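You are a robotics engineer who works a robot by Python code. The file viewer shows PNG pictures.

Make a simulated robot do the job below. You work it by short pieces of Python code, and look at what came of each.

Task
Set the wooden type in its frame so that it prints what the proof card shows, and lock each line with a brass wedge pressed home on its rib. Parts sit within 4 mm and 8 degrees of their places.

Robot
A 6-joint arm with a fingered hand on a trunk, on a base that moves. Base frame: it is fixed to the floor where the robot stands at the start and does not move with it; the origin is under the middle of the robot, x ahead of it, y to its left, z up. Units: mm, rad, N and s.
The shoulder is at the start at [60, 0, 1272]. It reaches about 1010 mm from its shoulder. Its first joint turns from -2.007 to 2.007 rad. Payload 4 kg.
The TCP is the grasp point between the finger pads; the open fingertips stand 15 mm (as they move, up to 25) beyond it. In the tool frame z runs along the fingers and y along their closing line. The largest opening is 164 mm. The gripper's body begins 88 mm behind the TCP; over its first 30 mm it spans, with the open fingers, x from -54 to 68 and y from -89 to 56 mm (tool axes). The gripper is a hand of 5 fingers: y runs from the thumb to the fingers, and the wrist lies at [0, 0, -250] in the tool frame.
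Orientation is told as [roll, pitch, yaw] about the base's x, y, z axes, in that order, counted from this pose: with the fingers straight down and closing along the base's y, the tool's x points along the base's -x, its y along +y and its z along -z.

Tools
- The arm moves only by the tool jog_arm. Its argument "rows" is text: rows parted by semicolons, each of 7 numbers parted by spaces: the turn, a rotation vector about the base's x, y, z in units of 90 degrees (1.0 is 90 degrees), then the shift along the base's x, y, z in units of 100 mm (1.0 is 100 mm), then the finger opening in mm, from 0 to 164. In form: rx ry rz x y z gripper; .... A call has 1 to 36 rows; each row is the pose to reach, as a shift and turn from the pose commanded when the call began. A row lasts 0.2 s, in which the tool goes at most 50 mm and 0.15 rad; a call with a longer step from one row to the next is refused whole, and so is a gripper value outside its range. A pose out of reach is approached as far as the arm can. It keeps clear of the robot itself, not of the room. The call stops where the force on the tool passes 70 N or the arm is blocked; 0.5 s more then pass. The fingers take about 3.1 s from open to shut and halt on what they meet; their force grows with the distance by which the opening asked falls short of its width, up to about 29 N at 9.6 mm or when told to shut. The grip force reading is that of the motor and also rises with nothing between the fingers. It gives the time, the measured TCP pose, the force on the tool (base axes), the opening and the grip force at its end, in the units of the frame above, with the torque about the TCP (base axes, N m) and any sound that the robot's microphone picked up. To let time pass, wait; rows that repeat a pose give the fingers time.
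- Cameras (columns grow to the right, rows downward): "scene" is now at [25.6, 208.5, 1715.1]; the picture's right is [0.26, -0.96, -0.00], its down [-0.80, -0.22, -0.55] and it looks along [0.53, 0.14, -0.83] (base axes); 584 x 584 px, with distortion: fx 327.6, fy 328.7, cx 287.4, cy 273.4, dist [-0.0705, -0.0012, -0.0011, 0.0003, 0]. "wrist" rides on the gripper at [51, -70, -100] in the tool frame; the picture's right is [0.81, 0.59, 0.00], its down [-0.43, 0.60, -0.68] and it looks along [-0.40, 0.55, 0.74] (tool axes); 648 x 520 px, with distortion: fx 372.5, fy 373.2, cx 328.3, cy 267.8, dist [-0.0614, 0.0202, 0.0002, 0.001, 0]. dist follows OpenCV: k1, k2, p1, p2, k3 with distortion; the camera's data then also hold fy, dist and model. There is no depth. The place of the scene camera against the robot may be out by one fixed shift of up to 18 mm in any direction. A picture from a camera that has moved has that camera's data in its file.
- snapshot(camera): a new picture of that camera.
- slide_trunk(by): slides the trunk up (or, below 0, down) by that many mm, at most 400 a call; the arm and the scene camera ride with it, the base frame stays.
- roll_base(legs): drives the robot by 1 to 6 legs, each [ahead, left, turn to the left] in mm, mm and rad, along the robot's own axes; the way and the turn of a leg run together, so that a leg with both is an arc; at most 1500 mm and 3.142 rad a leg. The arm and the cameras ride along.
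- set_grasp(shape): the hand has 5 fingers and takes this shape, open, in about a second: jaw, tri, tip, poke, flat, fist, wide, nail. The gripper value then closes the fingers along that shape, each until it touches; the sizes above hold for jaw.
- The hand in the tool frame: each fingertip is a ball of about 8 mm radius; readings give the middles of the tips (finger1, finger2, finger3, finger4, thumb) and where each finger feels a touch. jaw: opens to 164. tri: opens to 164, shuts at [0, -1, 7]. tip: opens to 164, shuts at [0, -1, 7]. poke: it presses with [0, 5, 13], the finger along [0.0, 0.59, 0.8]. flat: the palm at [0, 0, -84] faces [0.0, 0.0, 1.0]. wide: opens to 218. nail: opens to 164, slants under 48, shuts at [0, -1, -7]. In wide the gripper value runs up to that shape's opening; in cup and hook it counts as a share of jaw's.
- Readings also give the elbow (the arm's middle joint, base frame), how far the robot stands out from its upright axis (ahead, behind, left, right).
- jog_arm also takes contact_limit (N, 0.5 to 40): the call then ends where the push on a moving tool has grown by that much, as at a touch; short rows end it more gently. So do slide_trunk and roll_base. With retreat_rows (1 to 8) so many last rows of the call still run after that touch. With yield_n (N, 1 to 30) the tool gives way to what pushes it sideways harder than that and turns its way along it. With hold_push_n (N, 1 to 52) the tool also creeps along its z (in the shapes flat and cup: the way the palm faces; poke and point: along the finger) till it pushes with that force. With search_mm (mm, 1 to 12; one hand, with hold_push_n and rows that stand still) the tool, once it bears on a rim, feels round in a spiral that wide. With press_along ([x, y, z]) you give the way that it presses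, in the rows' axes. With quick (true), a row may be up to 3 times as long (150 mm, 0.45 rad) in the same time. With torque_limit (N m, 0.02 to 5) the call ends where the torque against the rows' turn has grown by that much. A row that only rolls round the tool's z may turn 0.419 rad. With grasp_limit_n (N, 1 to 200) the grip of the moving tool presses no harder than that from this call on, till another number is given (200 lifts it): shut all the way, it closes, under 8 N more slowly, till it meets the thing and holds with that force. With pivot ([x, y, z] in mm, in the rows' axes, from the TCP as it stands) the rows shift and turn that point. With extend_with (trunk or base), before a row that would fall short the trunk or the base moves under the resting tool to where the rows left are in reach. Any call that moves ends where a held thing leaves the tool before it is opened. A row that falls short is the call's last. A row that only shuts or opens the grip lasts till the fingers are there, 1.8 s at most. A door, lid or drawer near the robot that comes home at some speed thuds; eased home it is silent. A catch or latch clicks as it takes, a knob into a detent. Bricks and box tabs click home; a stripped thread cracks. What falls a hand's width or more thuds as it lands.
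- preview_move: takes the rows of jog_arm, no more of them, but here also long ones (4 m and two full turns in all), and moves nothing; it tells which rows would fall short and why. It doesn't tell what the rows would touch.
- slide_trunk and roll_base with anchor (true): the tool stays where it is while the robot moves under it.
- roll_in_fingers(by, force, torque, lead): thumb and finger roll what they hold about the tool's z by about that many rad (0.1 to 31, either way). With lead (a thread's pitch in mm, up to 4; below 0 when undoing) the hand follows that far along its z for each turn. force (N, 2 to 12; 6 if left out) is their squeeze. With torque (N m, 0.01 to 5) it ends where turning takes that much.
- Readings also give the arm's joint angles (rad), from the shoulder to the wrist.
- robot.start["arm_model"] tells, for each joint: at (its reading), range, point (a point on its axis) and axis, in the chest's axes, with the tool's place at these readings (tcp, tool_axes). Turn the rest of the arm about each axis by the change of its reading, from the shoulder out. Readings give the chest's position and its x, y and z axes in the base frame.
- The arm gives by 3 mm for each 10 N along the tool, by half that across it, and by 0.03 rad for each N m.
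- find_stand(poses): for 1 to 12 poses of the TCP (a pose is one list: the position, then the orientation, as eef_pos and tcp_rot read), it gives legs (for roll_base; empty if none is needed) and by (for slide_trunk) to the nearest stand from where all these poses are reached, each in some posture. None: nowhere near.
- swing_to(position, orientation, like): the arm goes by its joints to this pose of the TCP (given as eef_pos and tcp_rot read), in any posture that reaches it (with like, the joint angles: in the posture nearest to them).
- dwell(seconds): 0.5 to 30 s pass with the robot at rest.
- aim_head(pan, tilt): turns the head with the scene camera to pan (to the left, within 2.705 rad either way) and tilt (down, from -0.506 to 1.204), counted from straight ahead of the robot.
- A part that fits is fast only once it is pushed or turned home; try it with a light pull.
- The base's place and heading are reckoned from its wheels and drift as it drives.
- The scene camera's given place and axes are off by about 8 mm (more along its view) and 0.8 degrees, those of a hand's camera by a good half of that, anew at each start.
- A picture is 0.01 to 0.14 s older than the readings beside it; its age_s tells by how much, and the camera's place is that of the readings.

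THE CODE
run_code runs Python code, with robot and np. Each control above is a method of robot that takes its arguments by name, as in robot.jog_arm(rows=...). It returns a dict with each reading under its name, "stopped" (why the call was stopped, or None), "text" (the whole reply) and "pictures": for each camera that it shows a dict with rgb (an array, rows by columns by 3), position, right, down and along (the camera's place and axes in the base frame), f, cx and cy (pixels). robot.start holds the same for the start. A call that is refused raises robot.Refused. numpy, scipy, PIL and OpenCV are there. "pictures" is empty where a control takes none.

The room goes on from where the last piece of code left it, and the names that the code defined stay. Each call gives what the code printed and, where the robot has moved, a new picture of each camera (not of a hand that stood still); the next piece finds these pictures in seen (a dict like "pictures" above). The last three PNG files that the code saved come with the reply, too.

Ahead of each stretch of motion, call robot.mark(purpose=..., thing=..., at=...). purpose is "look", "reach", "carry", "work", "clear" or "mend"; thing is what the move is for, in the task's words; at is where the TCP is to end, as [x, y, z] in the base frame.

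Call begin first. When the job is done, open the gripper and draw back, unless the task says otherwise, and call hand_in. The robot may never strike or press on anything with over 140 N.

Request:
begin()

```text
The code runs in /workdir/runs/start0.
t: 0.0
eef_pos: [525.2, -174.7, 1074.8]
tcp_rot: [0.001, 0.002, 0.0]
force: [-0.5, 0.4, 0.7]
wrist_torque: [0.01, 0.03, -0.02]
width: 164.2
gripper_force: 0.0
shape: jaw
fingertips: [[85.3, -27.9, 7.0], [52.4, 73.2, 7.4], [-53.4, 73.6, 6.7], [-84.8, -27.7, 7.3], [0.3, -89.9, 7.0]]
joint angles: [0.361, 0.415, 0.0, 1.923, 0.0, 0.803, -1.932]
elbow: [228.3, -59.9, 1579.8]
trunk travel left (down, up): [-800.0, 190.0]
robot x, y, heading: [-4.5, -1.6, 0.001]
stands out: [622.0, 308.0, 308.0, 308.0]
chest position: [1.2, 0.2, 1271.1]
chest axes: [[1.0, 0.0, -0.0013], [0.0, 1.0, -0.0002], [0.0013, 0.0002, 1.0]]
head pan, tilt: [0.265, 0.984]
at 0 s; pictures: scene, wrist
```

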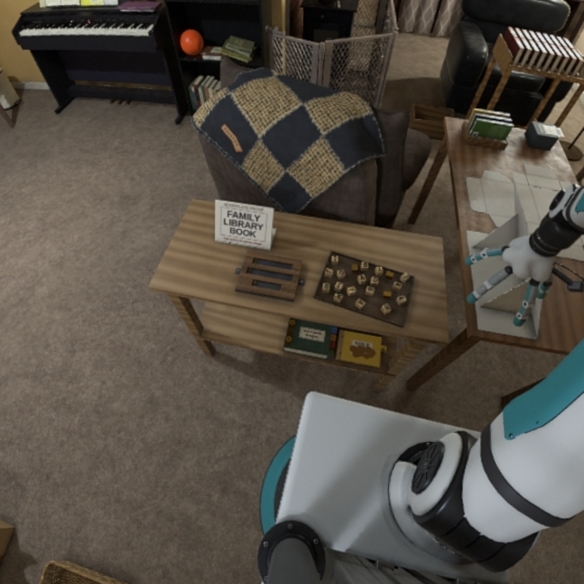

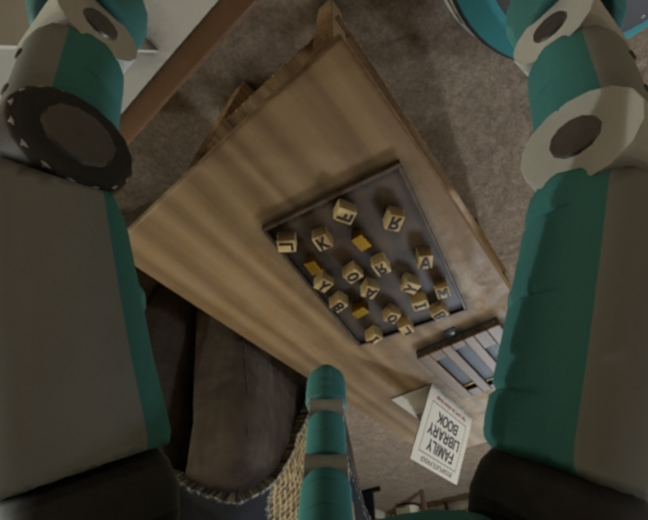

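```python
import cv2, json
from PIL import Image
s=robot.start
print(s.keys())
for k,v in s.items():
    if k not in('pictures','text'): print(k,v)
for c,p in s['pictures'].items():
    print(c,{k:v for k,v in p.items() if k!='rgb'})
def crop(p,x0,y0,x1,y1,sc,name):
    im=p['rgb'][y0:y1,x0:x1]
    im=cv2.resize(im,None,fx=sc,fy=sc,interpolation=cv2.INTER_CUBIC)
    Image.fromarray(im).save(name)
crop(s['pictures']['scene'],200,185,430,345,5,'a.png')
crop(s['pictures']['wrist'],250,140,520,490,4,'b.png')
```

```text
dict_keys(['stopped', 'text', 't', 'eef_pos', 'tcp_rot', 'force', 'wrist_torque', 'width', 'gripper_force', 'shape', 'fingertips', 'joint angles', 'elbow', 'trunk travel left (down, up)', 'robot x, y, heading', 'stands out', 'chest position', 'chest axes', 'head pan, tilt', 'pictures', 'arm_model'])
stopped None
t 0.0
eef_pos [525.2, -174.7, 1074.8]
tcp_rot [0.001, 0.002, 0.0]
force [-0.5, 0.4, 0.7]
wrist_torque [0.01, 0.03, -0.02]
width 164.2
gripper_force 0.0
shape jaw
fingertips [[85.3, -27.9, 7.0], [52.4, 73.2, 7.4], [-53.4, 73.6, 6.7], [-84.8, -27.7, 7.3], [0.3, -89.9, 7.0]]
joint angles [0.361, 0.415, 0.0, 1.923, 0.0, 0.803, -1.932]
elbow [228.3, -59.9, 1579.8]
trunk travel left (down, up) [-800.0, 190.0]
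robot x, y, heading [-4.5, -1.6, 0.001]
stands out [622.0, 308.0, 308.0, 308.0]
chest position [1.2, 0.2, 1271.1]
chest axes [[1.0, 0.0, -0.0013], [0.0, 1.0, -0.0002], [0.0013, 0.0002, 1.0]]
head pan, tilt [0.265, 0.984]
arm_model {'at': [0.36181, 0.41504, 0.0, 1.92283, 0.0, 0.80338, -1.93278], 'range': [[-1.95477, 1.95477], [-0.31416, 2.70526], [0.0, 0.0], [0.03491, 2.56563], [-2.86234, 2.86234], [-1.41372, 1.41372], [-3.00197, 3.00197]], 'point': [[58.4, -0.3, -99.6], [58.3, -0.3, 0.4], [98.1, -15.4, 97.3], [224.3, -63.3, 307.7], [336.7, -105.9, 246.1], [522.1, -175.9, 55.6], [522.2, -175.9, -14.4]], 'axis': [[0.0013, 0.0002, -1.0], [0.354, 0.9352, 0.0007], [0.0, 0.0, 0.0], [0.354, 0.9352, 0.0007], [0.6742, -0.2547, -0.6932], [0.354, 0.9352, 0.0007], [0.0017, 0.0001, -1.0]], 'slides': [False, False, False, False, False, False, False], 'tcp': [522.5, -175.8, -194.4], 'tool_axes': [[-1.0, -0.0001, -0.0017], [-0.0001, 1.0, 0.0001], [0.0017, 0.0001, -1.0]]}
scene {'position': array([  25.6,  208.5, 1715.1]), 'right': array([ 2.621e-01, -9.650e-01, -1.000e-04]), 'down': array([-0.8045, -0.2184, -0.5524]), 'along': array([ 0.533 ,  0.1449, -0.8336]), 'f': 327.6, 'cx': 287.4, 'cy': 273.4, 'fy': 328.7, 'dist': array([-0.0705, -0.0012, -0.0011,  0.0003,  0.    ]), 'model': 'radial', 'age_s': 0.042}
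wrist {'position': array([ 474.7, -245.2, 1176.4]), 'right': array([-8.084e-01,  5.886e-01,  1.000e-04]), 'down': array([0.4338, 0.5954, 0.6763]), 'along': array([ 0.3979,  0.5467, -0.7367]), 'f': 372.5, 'cx': 328.3, 'cy': 267.8, 'fy': 373.2, 'dist': array([-0.0614,  0.0202,  0.0002,  0.001 ,  0.    ]), 'model': 'radial', 'age_s': 0.03}
at 0 s; pictures: a.png, b.png
```

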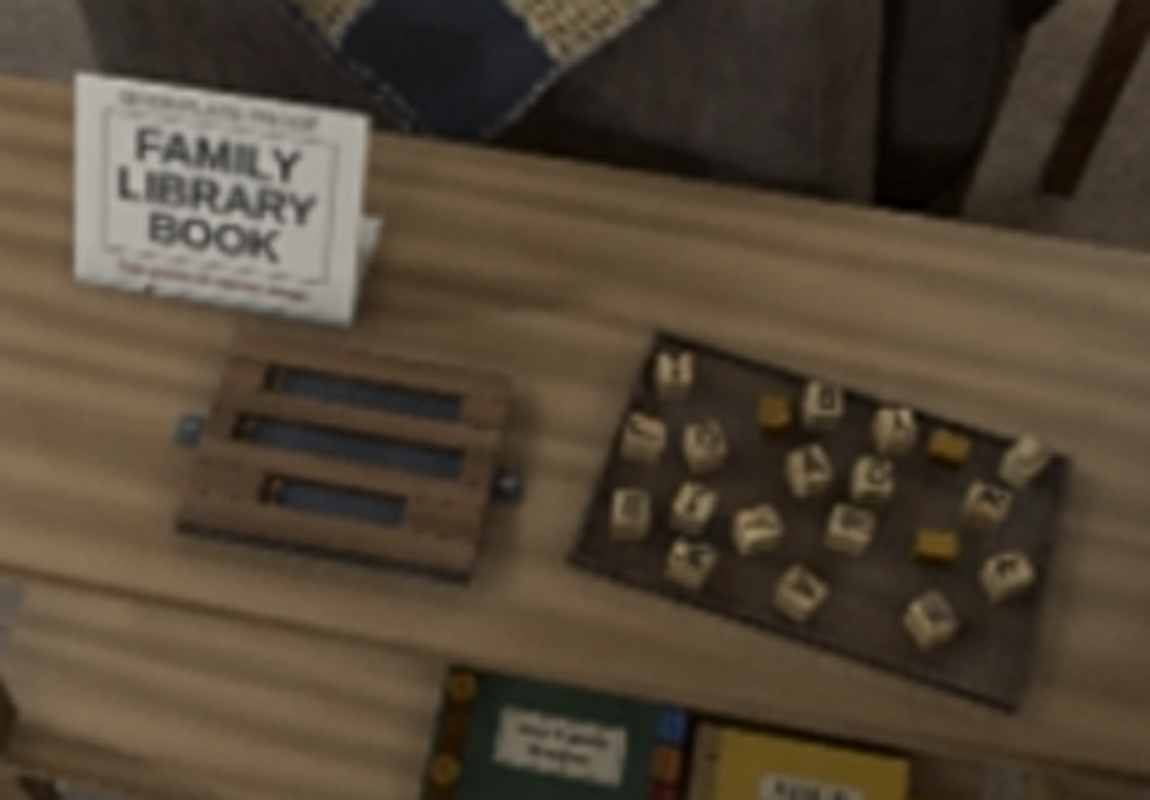

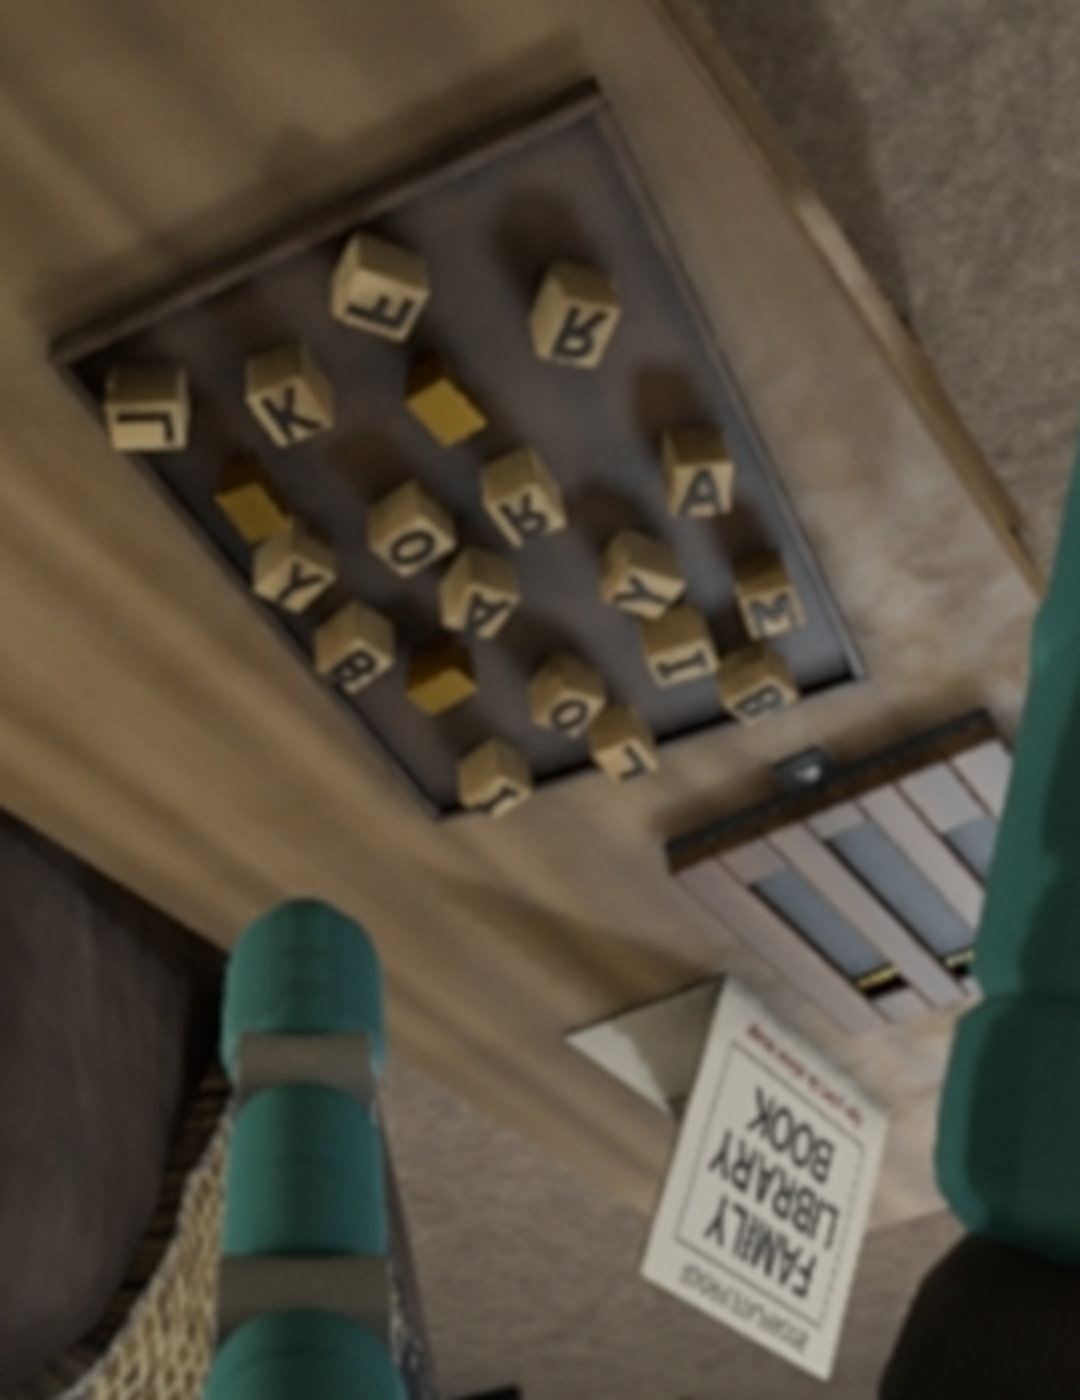

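```python
from scipy.spatial.transform import Rotation as Rot
np.set_printoptions(precision=2,suppress=True,linewidth=150)
def Kmat(p): return np.array([[p['f'],0,p['cx']],[0,p['fy'],p['cy']],[0,0,1.]])
def Rc(p):
    M=np.array([p['right'],p['down'],p['along']],float)
    U,_,Vt=np.linalg.svd(M); return U@Vt
def ray(p,uv):
    uv=np.array(uv,float).reshape(-1,1,2)
    n=cv2.undistortPointsIter(uv,Kmat(p),np.array(p['dist'],float),None,None,(3,50,1e-9)).reshape(-1,2)
    d=np.c_[n,np.ones(len(n))]@Rc(p)
    return d/np.linalg.norm(d,axis=1,keepdims=True)
def onz(p,uv,z):
    d=ray(p,uv);o=np.array(p['position'],float)
    return o+d*((z-o[2])/d[:,2:3])
def proj(p,X):
    X=np.array(X,float).reshape(-1,3)
    c=(X-p['position'])@Rc(p).T
    x=c[:,0]/c[:,2];y=c[:,1]/c[:,2];r2=x*x+y*y
    k1,k2,p1,p2,k3=p['dist']
    g=1+k1*r2+k2*r2*r2+k3*r2**3
    xd=x*g+2*p1*x*y+p2*(r2+2*x*x);yd=y*g+p1*(r2+2*y*y)+2*p2*x*y
    return np.c_[xd*p['f']+p['cx'],yd*p['fy']+p['cy']]
def tri(obs):
    A=np.zeros((3,3));b=np.zeros(3)
    for p,uv in obs:
        d=ray(p,uv)[0];M=np.eye(3)-np.outer(d,d);A+=M;b+=M@p['position']
    X=np.linalg.solve(A,b)
    return X,[float(np.linalg.norm(np.cross(X-p['position'],ray(p,uv)[0]))) for p,uv in obs]
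S0=s['pictures']['scene'];W0=s['pictures']['wrist']
fa=lambda x,y:((x+.5)/5-.5+200,(y+.5)/5-.5+185)
fb=lambda x,y:((x+.5)/4-.5+250,(y+.5)/4-.5+140)
for n,a,b in [('tray NR',(1012,708),(598,85)),('tray FR',(1072,458),(52,355)),('tray FL',(658,330),(440,820)),('tray NL',(570,562),(865,680)),('wedge',(937,540),(447,410)),('frame FR',(512,378),(672,875)),('screw',(508,482),(808,770)),('card TR',(370,115),(642,1272)),('card TL',(77,73),(828,1378)),('cardBR',(352,325),(728,978)),('F',(1008,568),(383,305)),('R',(930,610),(577,335))]:
    print(n,tri([(S0,fa(*a)),(W0,fb(*b))]))
```

```text
tray NR (array([529.2 , -30.15, 769.29]), [3.2755483962608785, 3.275548396260759])
tray FR (array([726.33, -54.21, 773.22]), [4.101869695567581, 4.101869695567443])
tray FL (array([762.53, 244.89, 771.39]), [2.769884338670741, 2.7698843386704985])
tray NL (array([563.2 , 264.96, 771.26]), [1.20786779736265, 1.2078677973625986])
wedge (array([625.49,  33.2 , 789.28]), [4.264154160464611, 4.2641541604646])
frame FR (array([690.53, 336.04, 778.7 ]), [0.780965494910163, 0.780965494910154])
screw (array([612.46, 319.17, 765.2 ]), [2.4815348043359915, 2.4815348043362375])
card TR (array([795.65, 467.67, 897.95]), [1.87146626058247, 1.8714662605824768])
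card TL (array([785.16, 681.59, 896.28]), [0.5103855245150751, 0.5103855245151144])
cardBR (array([717.44, 462.54, 764.01]), [0.10037610718275491, 0.10037610718284574])
F (array([618.19, -14.27, 788.49]), [3.2045227363606985, 3.204522736360568])
R (array([574.37,  32.02, 788.24]), [3.1579451907968874, 3.1579451907968057])
at 0 s; pictures: none, as the robot has not moved
```

```python
def ortho(p,z,x0,x1,y0,y1,sc=3,grid=20,gain=1.6):
    # picture: up=+x, left=+y
    H=int((x1-x0)*sc);W=int((y1-y0)*sc)
    xs=x1-(np.arange(H)+.5)/sc;ys=y1-(np.arange(W)+.5)/sc
    X,Y=np.meshgrid(xs,ys,indexing='ij')
    P=np.c_[X.ravel(),Y.ravel(),np.full(X.size,z)]
    uv=proj(p,P).astype(np.float32)
    im=cv2.remap(p['rgb'],uv[:,0].reshape(H,W),uv[:,1].reshape(H,W),cv2.INTER_CUBIC)
    im=np.clip(im.astype(float)*gain,0,255).astype(np.uint8)
    if grid:
        for x in range(int(np.ceil(x0/grid))*grid,int(x1),grid):
            r=int((x1-x)*sc);cv2.line(im,(0,r),(8,r),(0,255,0),1);cv2.putText(im,str(x),(10,r+4),0,.4,(0,255,0),1)
        for y in range(int(np.ceil(y0/grid))*grid,int(y1),grid):
            c=int((y1-y)*sc);cv2.line(im,(c,0),(c,8),(0,255,0),1);cv2.putText(im,str(y),(c-12,20),0,.4,(0,255,0),1)
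    return im
def save(im,n): Image.fromarray(im).save(n)
save(ortho(S0,785,480,820,-100,600,2),'a.png')
save(ortho(W0,790,480,820,-100,600,2),'b.png')
```

```text
at 0 s; pictures: a.png, b.png
```

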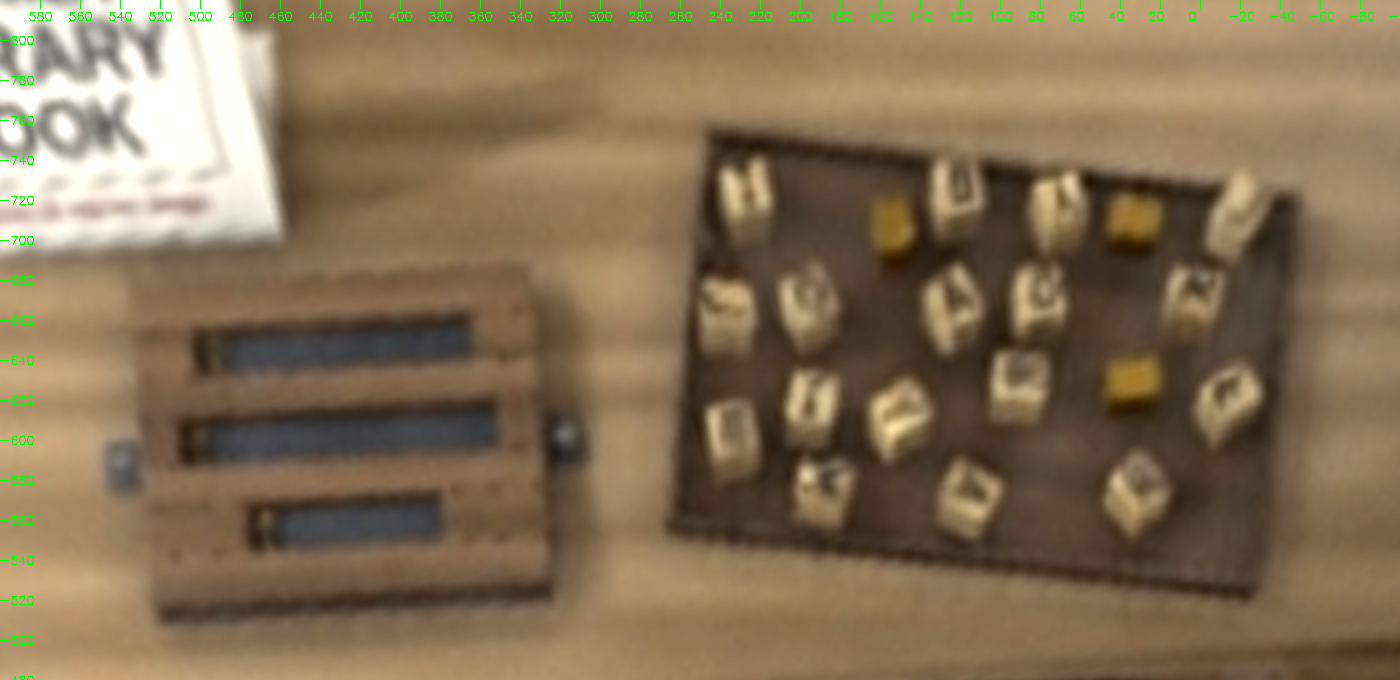

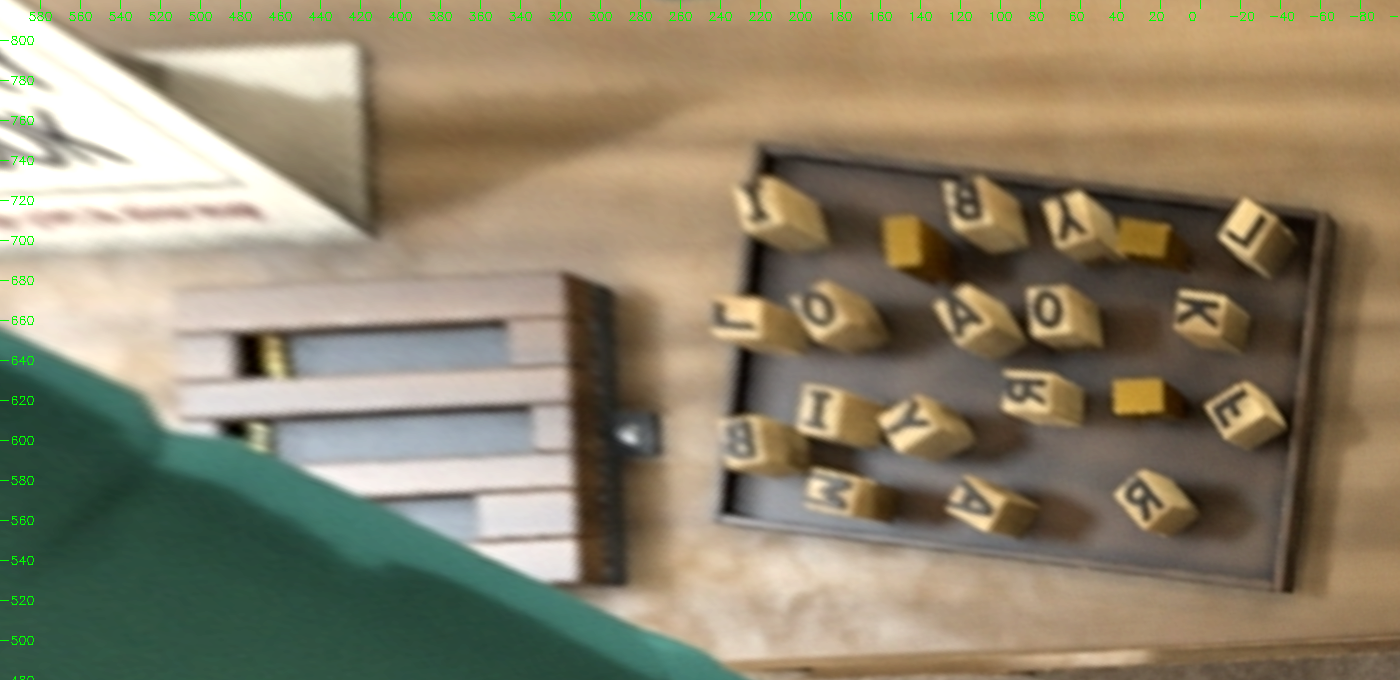

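```python
print(onz(S0,[(150,287),(447,340),(193,199),(443,237)],762))
print(onz(S0,[(211,355),(382,390),(410,388)],0))
print(onz(S0,[(468,335),(446,118)],762))
poses=[[650,500,790,0,0,-1.52],[560,400,790,0,0,-1.52],[710,-25,790,0,0,-1.5],[570,30,790,0,0,-1.0],[570,240,790,0,0,-1.5]]
r=robot.find_stand(poses=poses);print(r['text'])
```

```text
[[ 456.88  815.77  762.  ]
 [ 524.89 -173.89  762.  ]
 [ 888.46  849.11  762.  ]
 [ 952.06 -158.03  762.  ]]
[[ 501.47  768.34    0.  ]
 [ 556.53 -151.85    0.  ]
 [ 602.7  -293.      0.  ]]
[[ 559.11 -240.59  762.  ]
 [1812.95 -183.04  762.  ]]
legs: [[150.0, 150.0, 0.0]]
by: 0.0
at 0 s; pictures: scene, wrist
```

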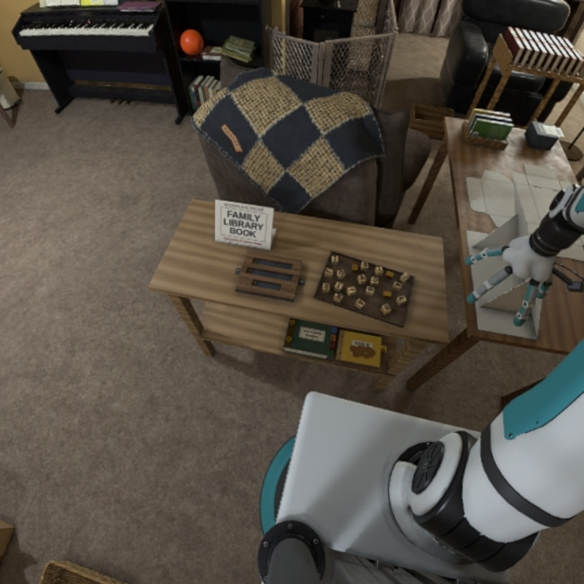

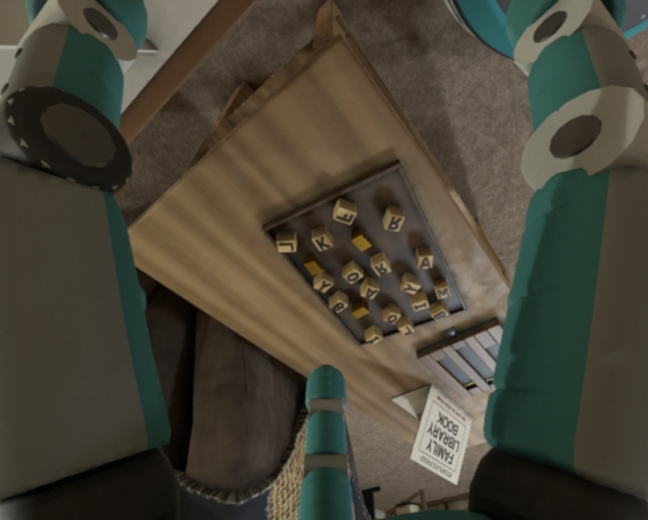

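```python
LOG=[]   # (tag, reading)
def keep(tag,r):
    LOG.append((tag,r)); return r
keep('start',s)
robot.mark(purpose='reach',thing='wooden type in the tray',at=[605,65,1075])
r=robot.roll_base(legs=[[80,240,0]]);print(r['text']);keep('rolled',r)
r=robot.set_grasp(shape='tip');print(r['text'])
```

```text
t: 2.2
eef_pos: [603.5, 56.0, 1076.0]
tcp_rot: [-0.001, 0.002, -0.002]
force: [0.6, -0.2, -0.5]
wrist_torque: [-0.01, 0.0, -0.01]
width: 164.2
gripper_force: 0.1
shape: jaw
fingertips: [[85.3, -27.9, 7.0], [52.4, 73.2, 7.4], [-53.4, 73.6, 6.7], [-84.8, -27.7, 7.3], [0.3, -89.9, 7.0]]
joint angles: [0.361, 0.415, 0.0, 1.922, -0.002, 0.805, -1.932]
elbow: [305.5, 171.6, 1580.3]
trunk travel left (down, up): [-800.0, 190.0]
robot x, y, heading: [76.4, 231.7, 0.002]
stands out: [622.0, 340.0, 321.0, 321.0]
chest position: [79.4, 234.3, 1272.5]
chest axes: [[1.0, -0.0028, -0.0015], [0.0028, 1.0, -0.0005], [0.0015, 0.0005, 1.0]]
head pan, tilt: [0.265, 0.984]
t: 3.1
eef_pos: [603.3, 55.5, 1076.0]
tcp_rot: [0.001, 0.003, -0.004]
force: [-0.8, 0.0, -0.2]
wrist_torque: [-0.03, 0.0, 0.02]
width: 164.2
gripper_force: 0.0
shape: tip
fingertips: [[109.3, -35.5, -8.6], [52.4, 73.2, 7.4], [-53.4, 73.6, 6.7], [-109.4, -34.7, -7.6], [0.3, -89.9, 7.0]]
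joint angles: [0.361, 0.415, 0.0, 1.922, 0.0, 0.805, -1.932]
elbow: [305.5, 171.6, 1580.3]
trunk travel left (down, up): [-800.0, 190.0]
robot x, y, heading: [76.4, 231.8, 0.002]
stands out: [648.0, 340.0, 321.0, 321.0]
chest position: [79.2, 234.0, 1272.5]
chest axes: [[1.0, -0.003, -0.0013], [0.003, 1.0, -0.0002], [0.0013, 0.0002, 1.0]]
head pan, tilt: [0.265, 0.984]
at 3 s; pictures: scene, wrist
```

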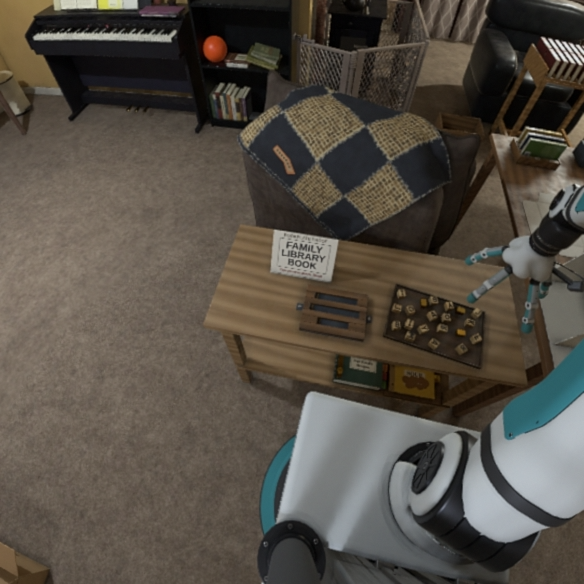

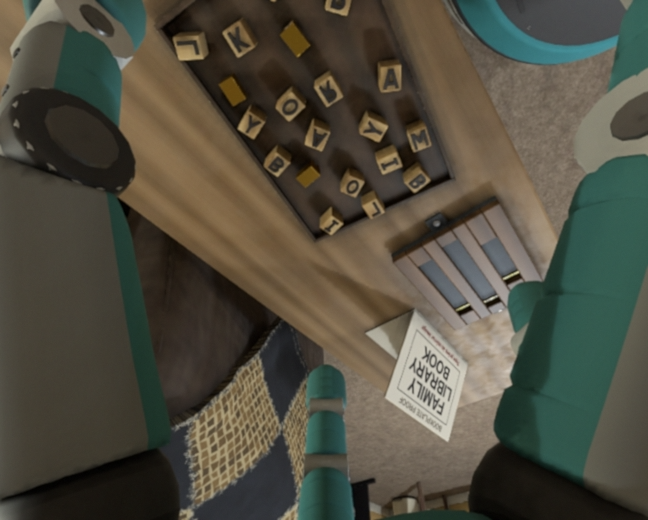

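```python
W1=seen['wrist'];S1=seen['scene']
def crop(p,x0,y0,x1,y1,sc,name,gain=1.5,tick=10):
    im=p['rgb'][y0:y1,x0:x1]
    im=cv2.resize(im,None,fx=sc,fy=sc,interpolation=cv2.INTER_CUBIC)
    im=np.clip(im*float(gain),0,255).astype(np.uint8)
    if tick:
        for x in range((x0//tick+1)*tick,x1,tick):
            c=int((x-x0+.5)*sc);cv2.line(im,(c,0),(c,6),(0,255,0),1);cv2.putText(im,str(x),(c-12,18),0,.4,(0,255,0),1)
        for y in range((y0//tick+1)*tick,y1,tick):
            c=int((y-y0+.5)*sc);cv2.line(im,(0,c),(6,c),(0,255,0),1);cv2.putText(im,str(y),(8,c+4),0,.4,(0,255,0),1)
    if name: save(im,name)
    return im
crop(W1,385,190,545,340,7,'a.png')
crop(W0,320,185,440,280,9,'b.png')
save(ortho(W1,795,520,780,-70,290,4),'c.png')
```

```text
at 3 s; pictures: a.png, b.png, c.png
```

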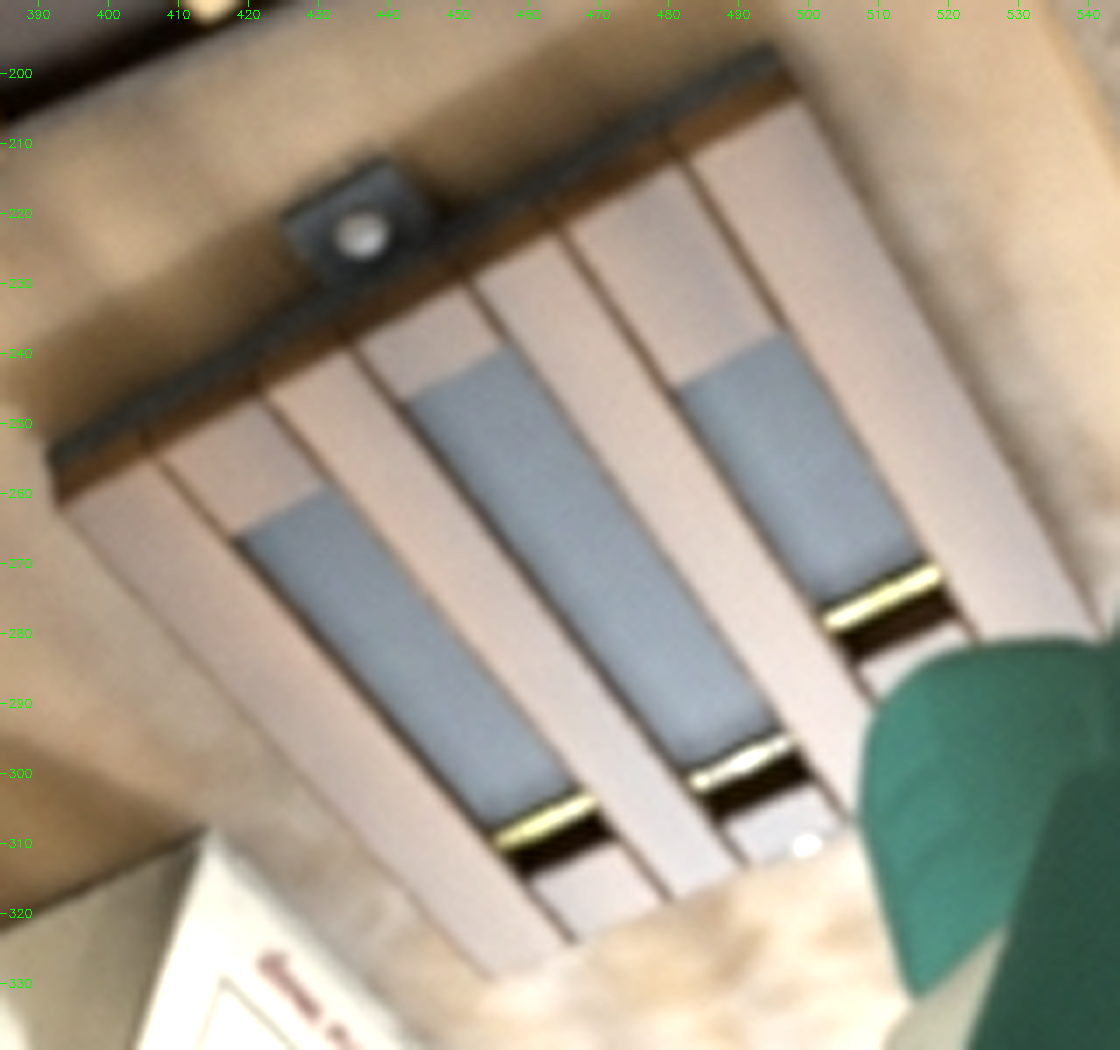

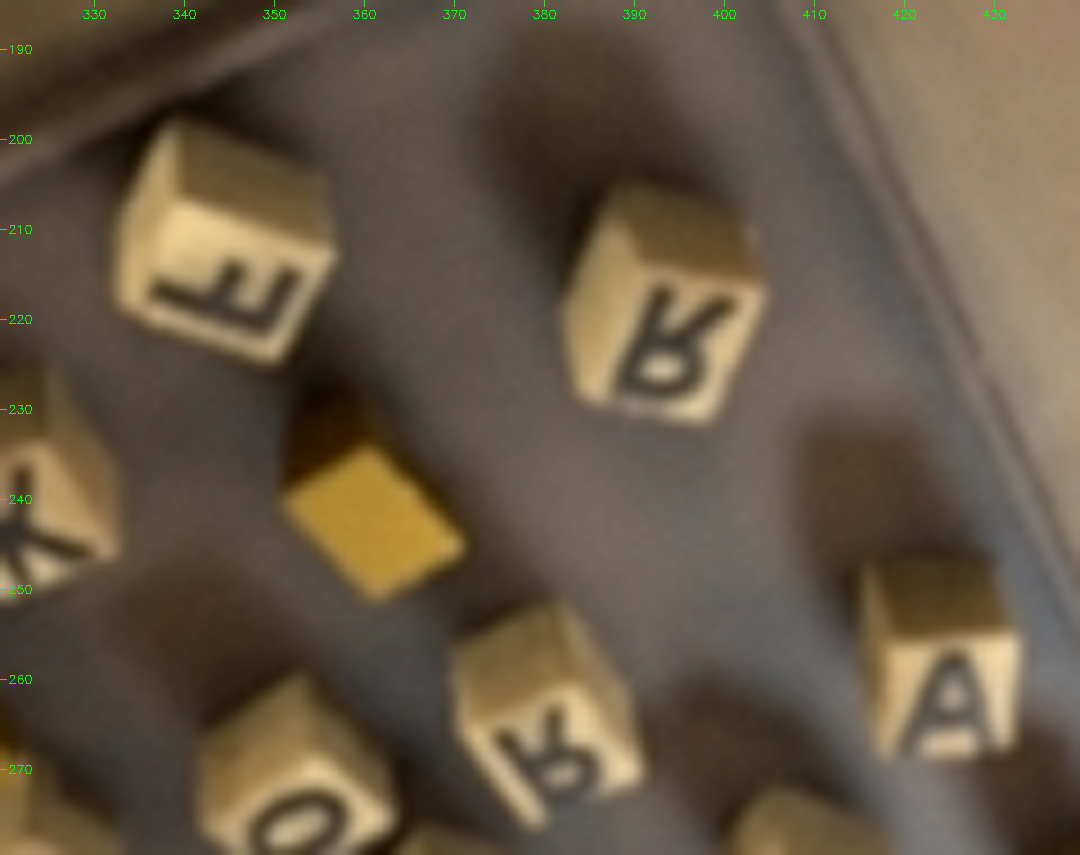

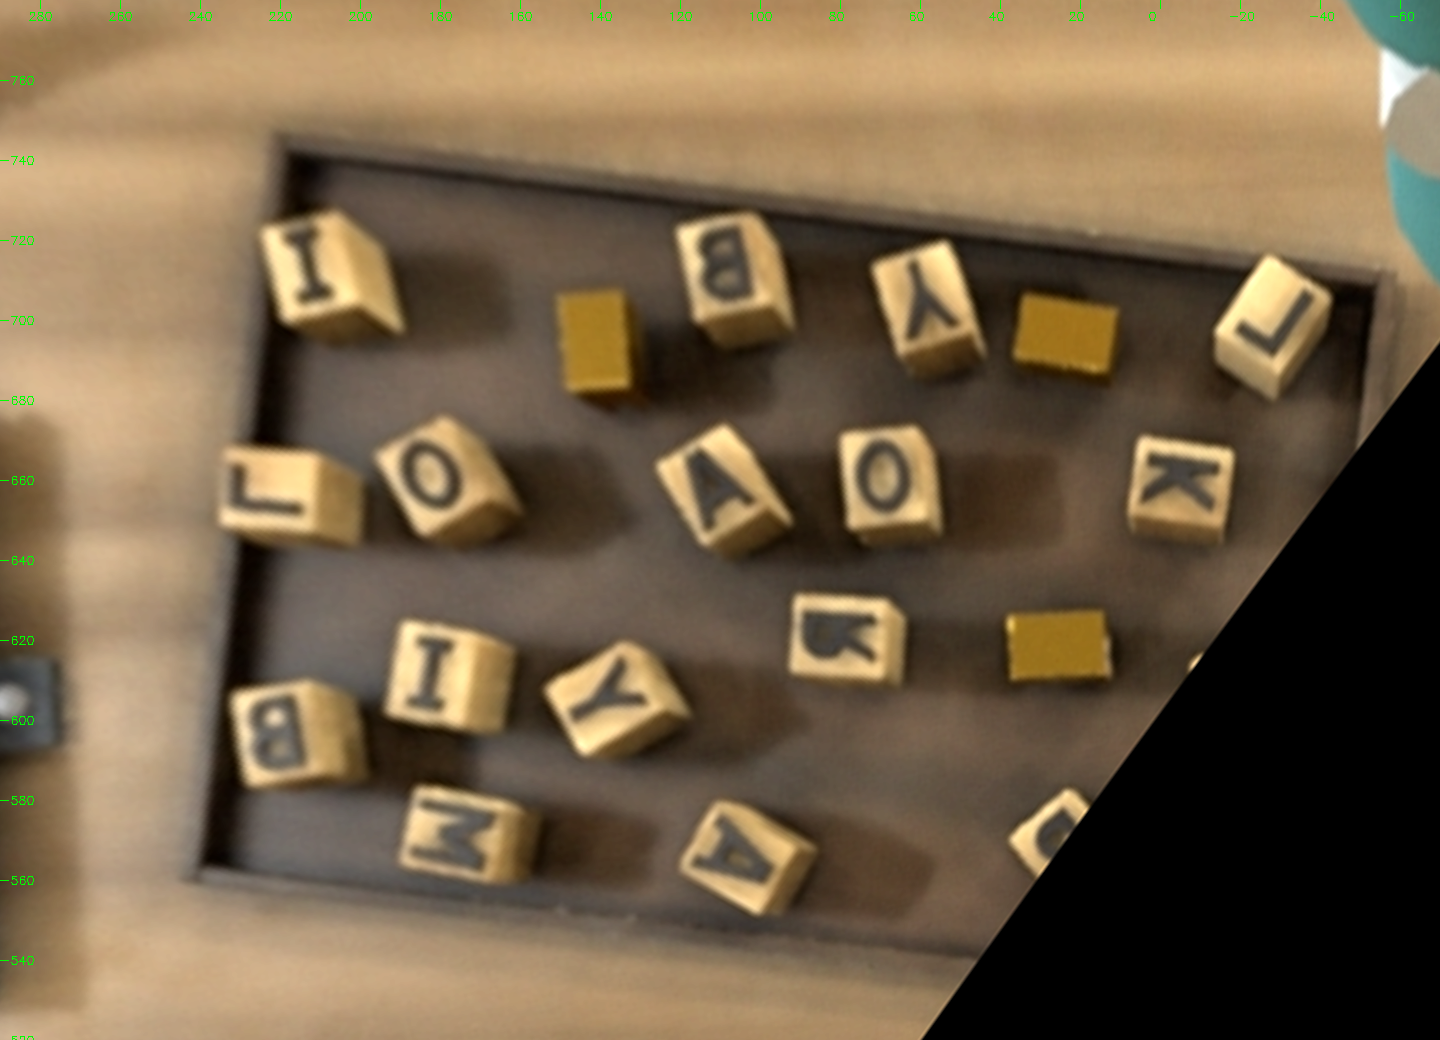

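```python
def vheight(p,top,bot,ztop):
    T=onz(p,[top],ztop)[0];d=ray(p,[bot])[0];o=p['position']
    t=np.dot(T[:2]-o[:2],d[:2])/np.dot(d[:2],d[:2]);B=o+t*d
    return T,ztop-B[2],np.linalg.norm(B[:2]-T[:2])
print('F',vheight(W0,(339.3,206.5),(339,197.5),788))
print('R',vheight(W0,(391.3,214.5),(388.5,204.5),788))
print('A',vheight(W0,(417.5,255.5),(415.3,246.7),788))
print('wedge',vheight(W0,(360.5,234),(359,226),786))
print('frame',vheight(W1,(498.5,203.5),(494,195.5),778))
print('frame',vheight(W1,(393.3,261.5),(391.3,254.5),778))
print('slot',vheight(W1,(460,315),(457,309.5),778))
def o2uv(p,z,x,y): return proj(p,[[x,y,z]])[0]
for n,a,b in [('A',(661,120),(660,112)),('I',(719,223),(713,214)),('O',(666,77),(661,70)),('M',(575,185),(572,178)),('L',(706,-22),(700,-29)),('w',(621,31),(619,26))]:
    print(n,tri([(W0,o2uv(W0,790,*a)),(W1,o2uv(W1,795,*b))]))
save(ortho(W1,778,500,720,290,560,5,gain=1.2),'a.png')
save(ortho(W0,788,540,740,-70,150,6),'b.png')
```

```text
F (array([613.35, -31.68, 788.  ]), np.float64(20.67890525353664), np.float64(0.07511763190792196))
R (array([567.33,  16.34, 788.  ]), np.float64(23.10198256971853), np.float64(0.7314065018555367))
A (array([571.66,  96.84, 788.  ]), np.float64(18.972383844694832), np.float64(0.24505804238360476))
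wedge (array([615.95,  20.79, 786.  ]), np.float64(17.869529878190633), np.float64(0.8765186570263345))
frame (array([528.81, 320.25, 778.  ]), np.float64(18.554960187464417), np.float64(0.4549072056501033))
frame (array([686.  , 326.98, 778.  ]), np.float64(15.672794855924849), np.float64(0.8993334893183133))
slot (array([654.94, 496.7 , 778.  ]), np.float64(12.6997023975091), np.float64(1.801029960607106))
A (array([657.57, 110.78, 799.57]), [1.1612900005517461, 1.1612900005517062])
I (array([711.68, 210.74, 800.17]), [0.8464248512321431, 0.8464248512320041])
O (array([660.25,  68.67, 800.12]), [0.7211453636937399, 0.7211453636939132])
M (array([572.37, 176.21, 798.12]), [0.5706631674146337, 0.5706631674148345])
L (array([697.96, -28.95, 802.14]), [0.7057709679744897, 0.7057709679745001])
w (array([618.45,  25.82, 797.19]), [0.17389445633027878, 0.17389445632998252])
at 3 s; pictures: a.png, b.png
```

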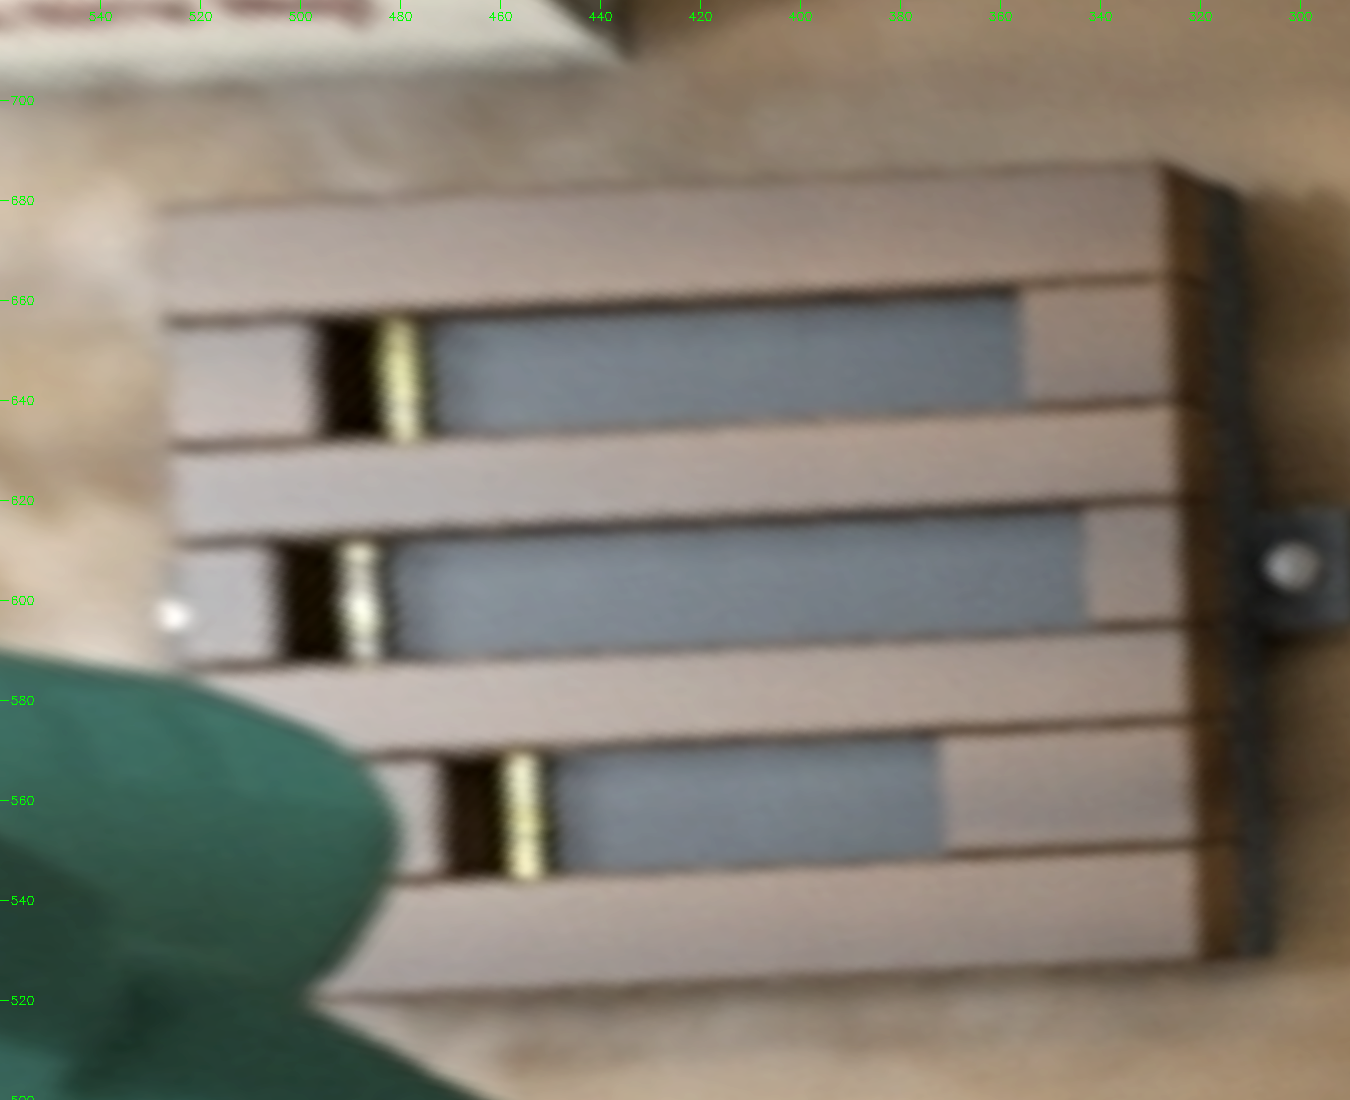

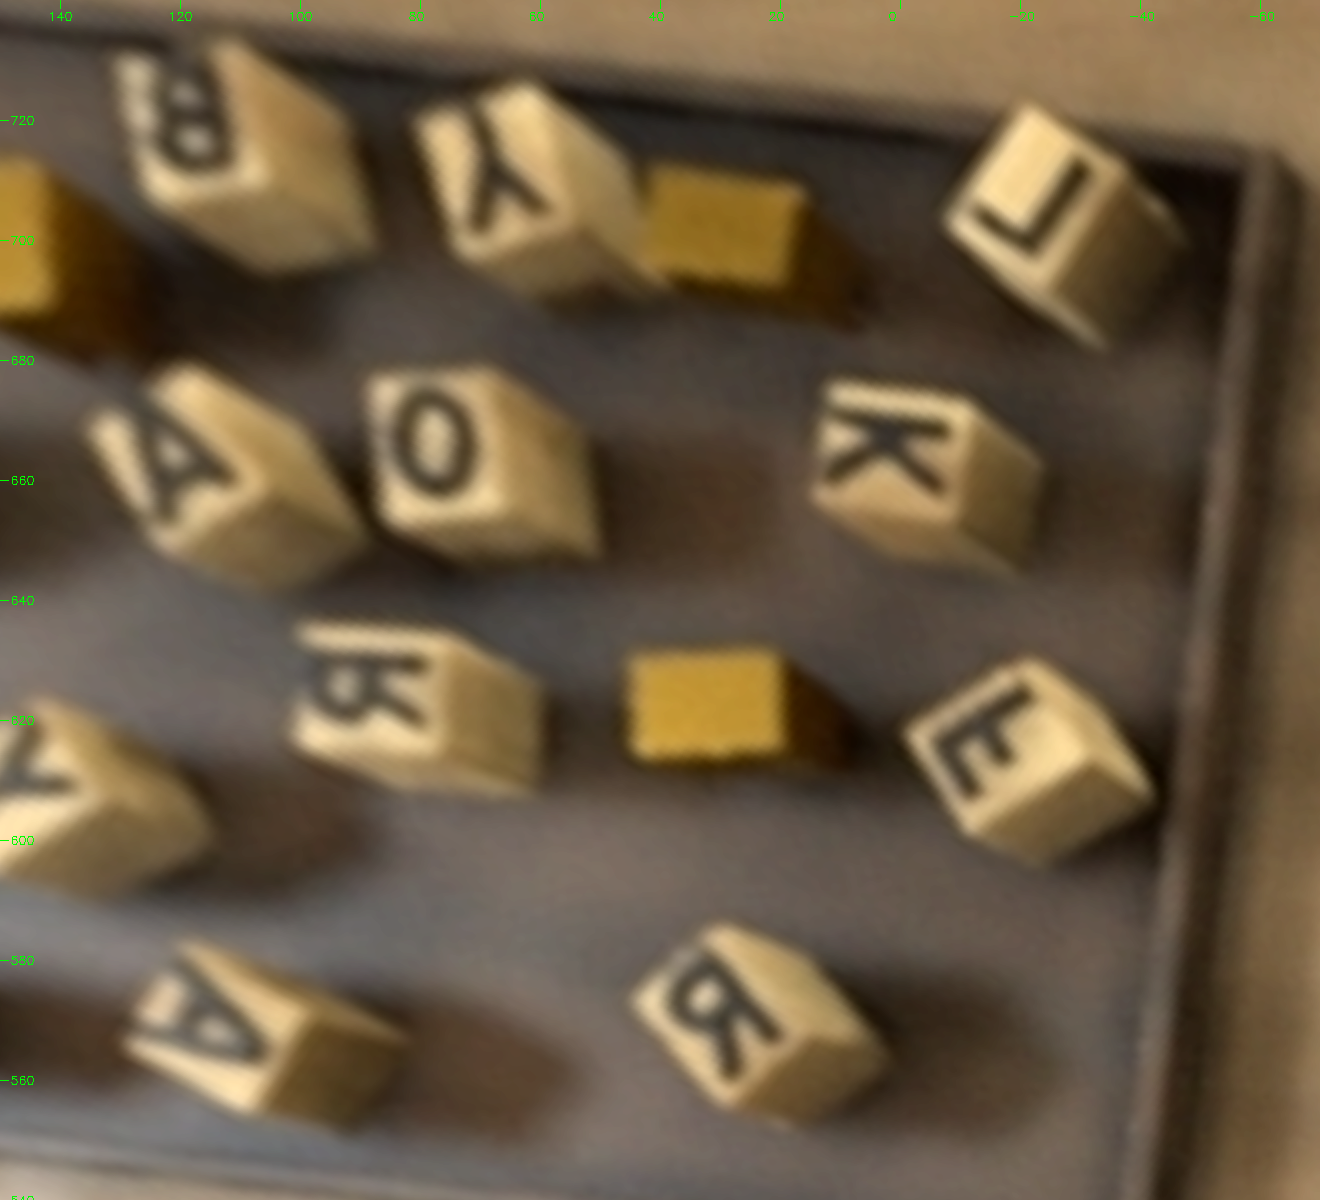

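```python
R0=np.diag([-1.,1,-1])
def Rtool(rpy): return Rot.from_euler('xyz',rpy).as_matrix()@R0
ST={'r':r,'yaw':r['tcp_rot'][2],'grip':164.}
def upd(r):
    ST['r']=r
    y=r['tcp_rot'][2]; ST['yaw']=y+2*np.pi*np.round((ST['yaw']-y)/(2*np.pi))
    return r
def brief(r):
    print('t',r['t'],'pos',r['eef_pos'],'rot',r['tcp_rot'],'F',r['force'],'w',r['width'],'gf',r['gripper_force'],'stop',r['stopped'])
    for l in r['text'].split('\n'):
        k=l.split(':')[0]
        if k not in ('t','eef_pos','tcp_rot','force','wrist_torque','width','gripper_force','shape','fingertips','joint angles','elbow','trunk travel left (down, up)','robot x, y, heading','stands out','chest position','chest axes','head pan, tilt'): print('   ',l)
def rows_from(pts):
    # pts: list of (x,y,z,yaw,grip) absolute; the tilt is levelled along the way
    r=ST['r'];p0=np.array(r['eef_pos']);ro,pi,_=r['tcp_rot'];y0=ST['yaw']
    Rs=Rot.from_euler('xyz',[ro,pi,y0]);out=[];n=len(pts)
    for i,q in enumerate(pts):
        f=(1-(i+1)/n) if ST.get('level',True) else 1
        dy=q[3]-y0
        Rd=Rot.from_euler('xyz',[ro*f,pi*f,q[3]])*Rs.inv() if ST.get('level',True) else Rot.from_euler('z',dy)
        v=Rd.as_rotvec()
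        if abs(dy)>3.0:
            a=np.linalg.norm(v);ax=v/a
            v=min([ax*(a+2*np.pi*k) for k in(-1,0,1)],key=lambda u:abs(u[2]-dy))
        out.append(' '.join('%.5f'%a for a in list(v/(np.pi/2))+list((np.array(q[:3])-p0)/100))+' %.1f'%q[4])
    return '; '.join(out)
def cur():
    return np.array(list(ST['r']['eef_pos'])+[ST['yaw'],ST['grip']])
def line(a,b,vmax=42,wmax=0.14,nmin=1,ease=True):
    a=np.array(a,float);b=np.array(b,float)
    for n in range(nmin,200):
        u=np.arange(n+1)/n
        if ease and n>3: u=0.5*u+0.5*(3*u**2-2*u**3)
        P=a+(b-a)*u[:,None];d=np.diff(P,axis=0)
        if np.linalg.norm(d[:,:3],axis=1).max()<=vmax and abs(d[:,3]).max()<=wmax: return list(P[1:])
def jog(pts,tag='',level=True,**kw):
    ST['level']=level
    r=robot.jog_arm(rows=rows_from(pts),**kw)
    ST['yaw']=pts[-1][3];ST['grip']=pts[-1][4]
    upd(r);keep(tag,r);brief(r);return r
robot.mark(purpose='reach',thing='type F',at=[610,-22,800])
pts=line(cur(),[610,-22,905,np.radians(40),44],nmin=10)
print(robot.preview_move(rows=rows_from(pts))['text'])
r=jog(pts,'F hi');print(r['fingertips'],r['joint angles'],r['pictures'].keys())
```

```text
every row is in reach
fingertips at the last pose, as now bent (base frame): [[548.0, -118.0, 913.0], [521.0, 0.0, 898.0], [602.0, 69.0, 899.0], [714.0, 22.0, 914.0], [666.0, -90.0, 899.0]]
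t 6.3 pos [609.0, -22.5, 905.0] rot [0.0, 0.002, 0.699] F [0.0, 0.0, 0.2] w 44.6 gf 0.0 stop None
    joints allow a turn about the tool's z of: [5.76, -0.175]
[[108.8, -34.1, -6.2], [15.1, 20.7, 5.1], [-15.3, 20.7, 4.6], [-108.9, -34.6, -7.1], [0.3, -28.2, 5.4]] [0.494, 0.836, 0.0, 1.749, 0.0, 0.557, -2.768] dict_keys([])
at 6 s; pictures: scene, wrist
```

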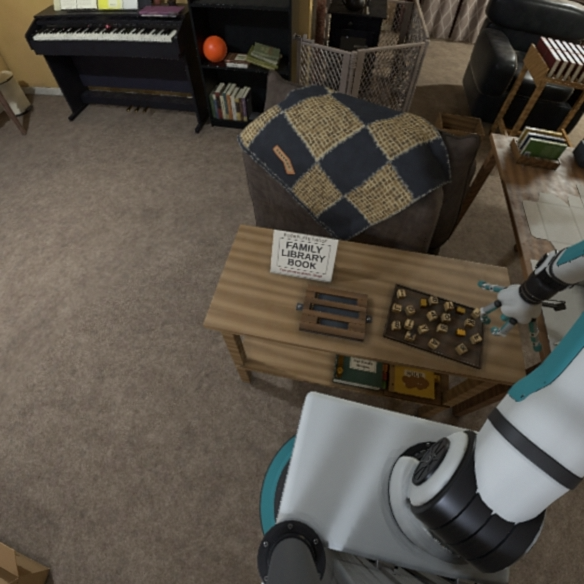

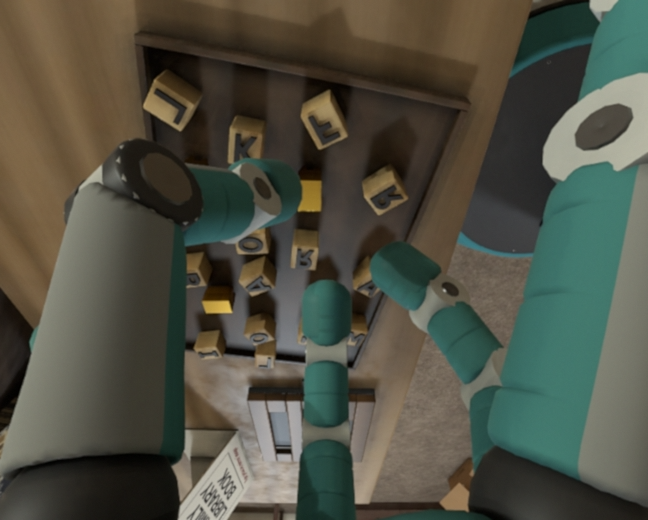

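```python
def pics(tag):
    P=seen['wrist'];PIC.append(dict(tag=tag,p=P,r=ST['r']));return P
PIC=[dict(tag='W0',p=W0,r=s),dict(tag='W1',p=W1,r=LOG[1][1])]
W2=pics('W2');print({k:v for k,v in W2.items() if k!='rgb'})
crop(W2,130,55,420,230,5,'a.png')
save(ortho(W2,795,530,740,-70,150,6),'b.png')
def tips(r):
    R=Rtool(r['tcp_rot']);return np.array(r['eef_pos'])+np.array(r['fingertips'])@R.T
im=crop(W2,230,140,460,360,5,None)
for X in tips(r)[[1,2,4]]:
    uv=proj(W2,X)[0];rad=8/np.linalg.norm(X-W2['position'])*372.5
    cv2.circle(im,(int((uv[0]-230+.5)*5),int((uv[1]-140+.5)*5)),int(rad*5),(255,0,0),1)
save(im,'c.png')
```

```text
{'position': array([ 615.7, -108.6, 1006.7]), 'right': array([-1.  , -0.07,  0.  ]), 'down': array([-0.05,  0.73,  0.68]), 'along': array([-0.05,  0.67, -0.74]), 'f': 372.5, 'cx': 328.3, 'cy': 267.8, 'fy': 373.2, 'dist': array([-0.06,  0.02,  0.  ,  0.  ,  0.  ]), 'model': 'radial', 'age_s': 0.041}
at 6 s; pictures: a.png, b.png, c.png
```

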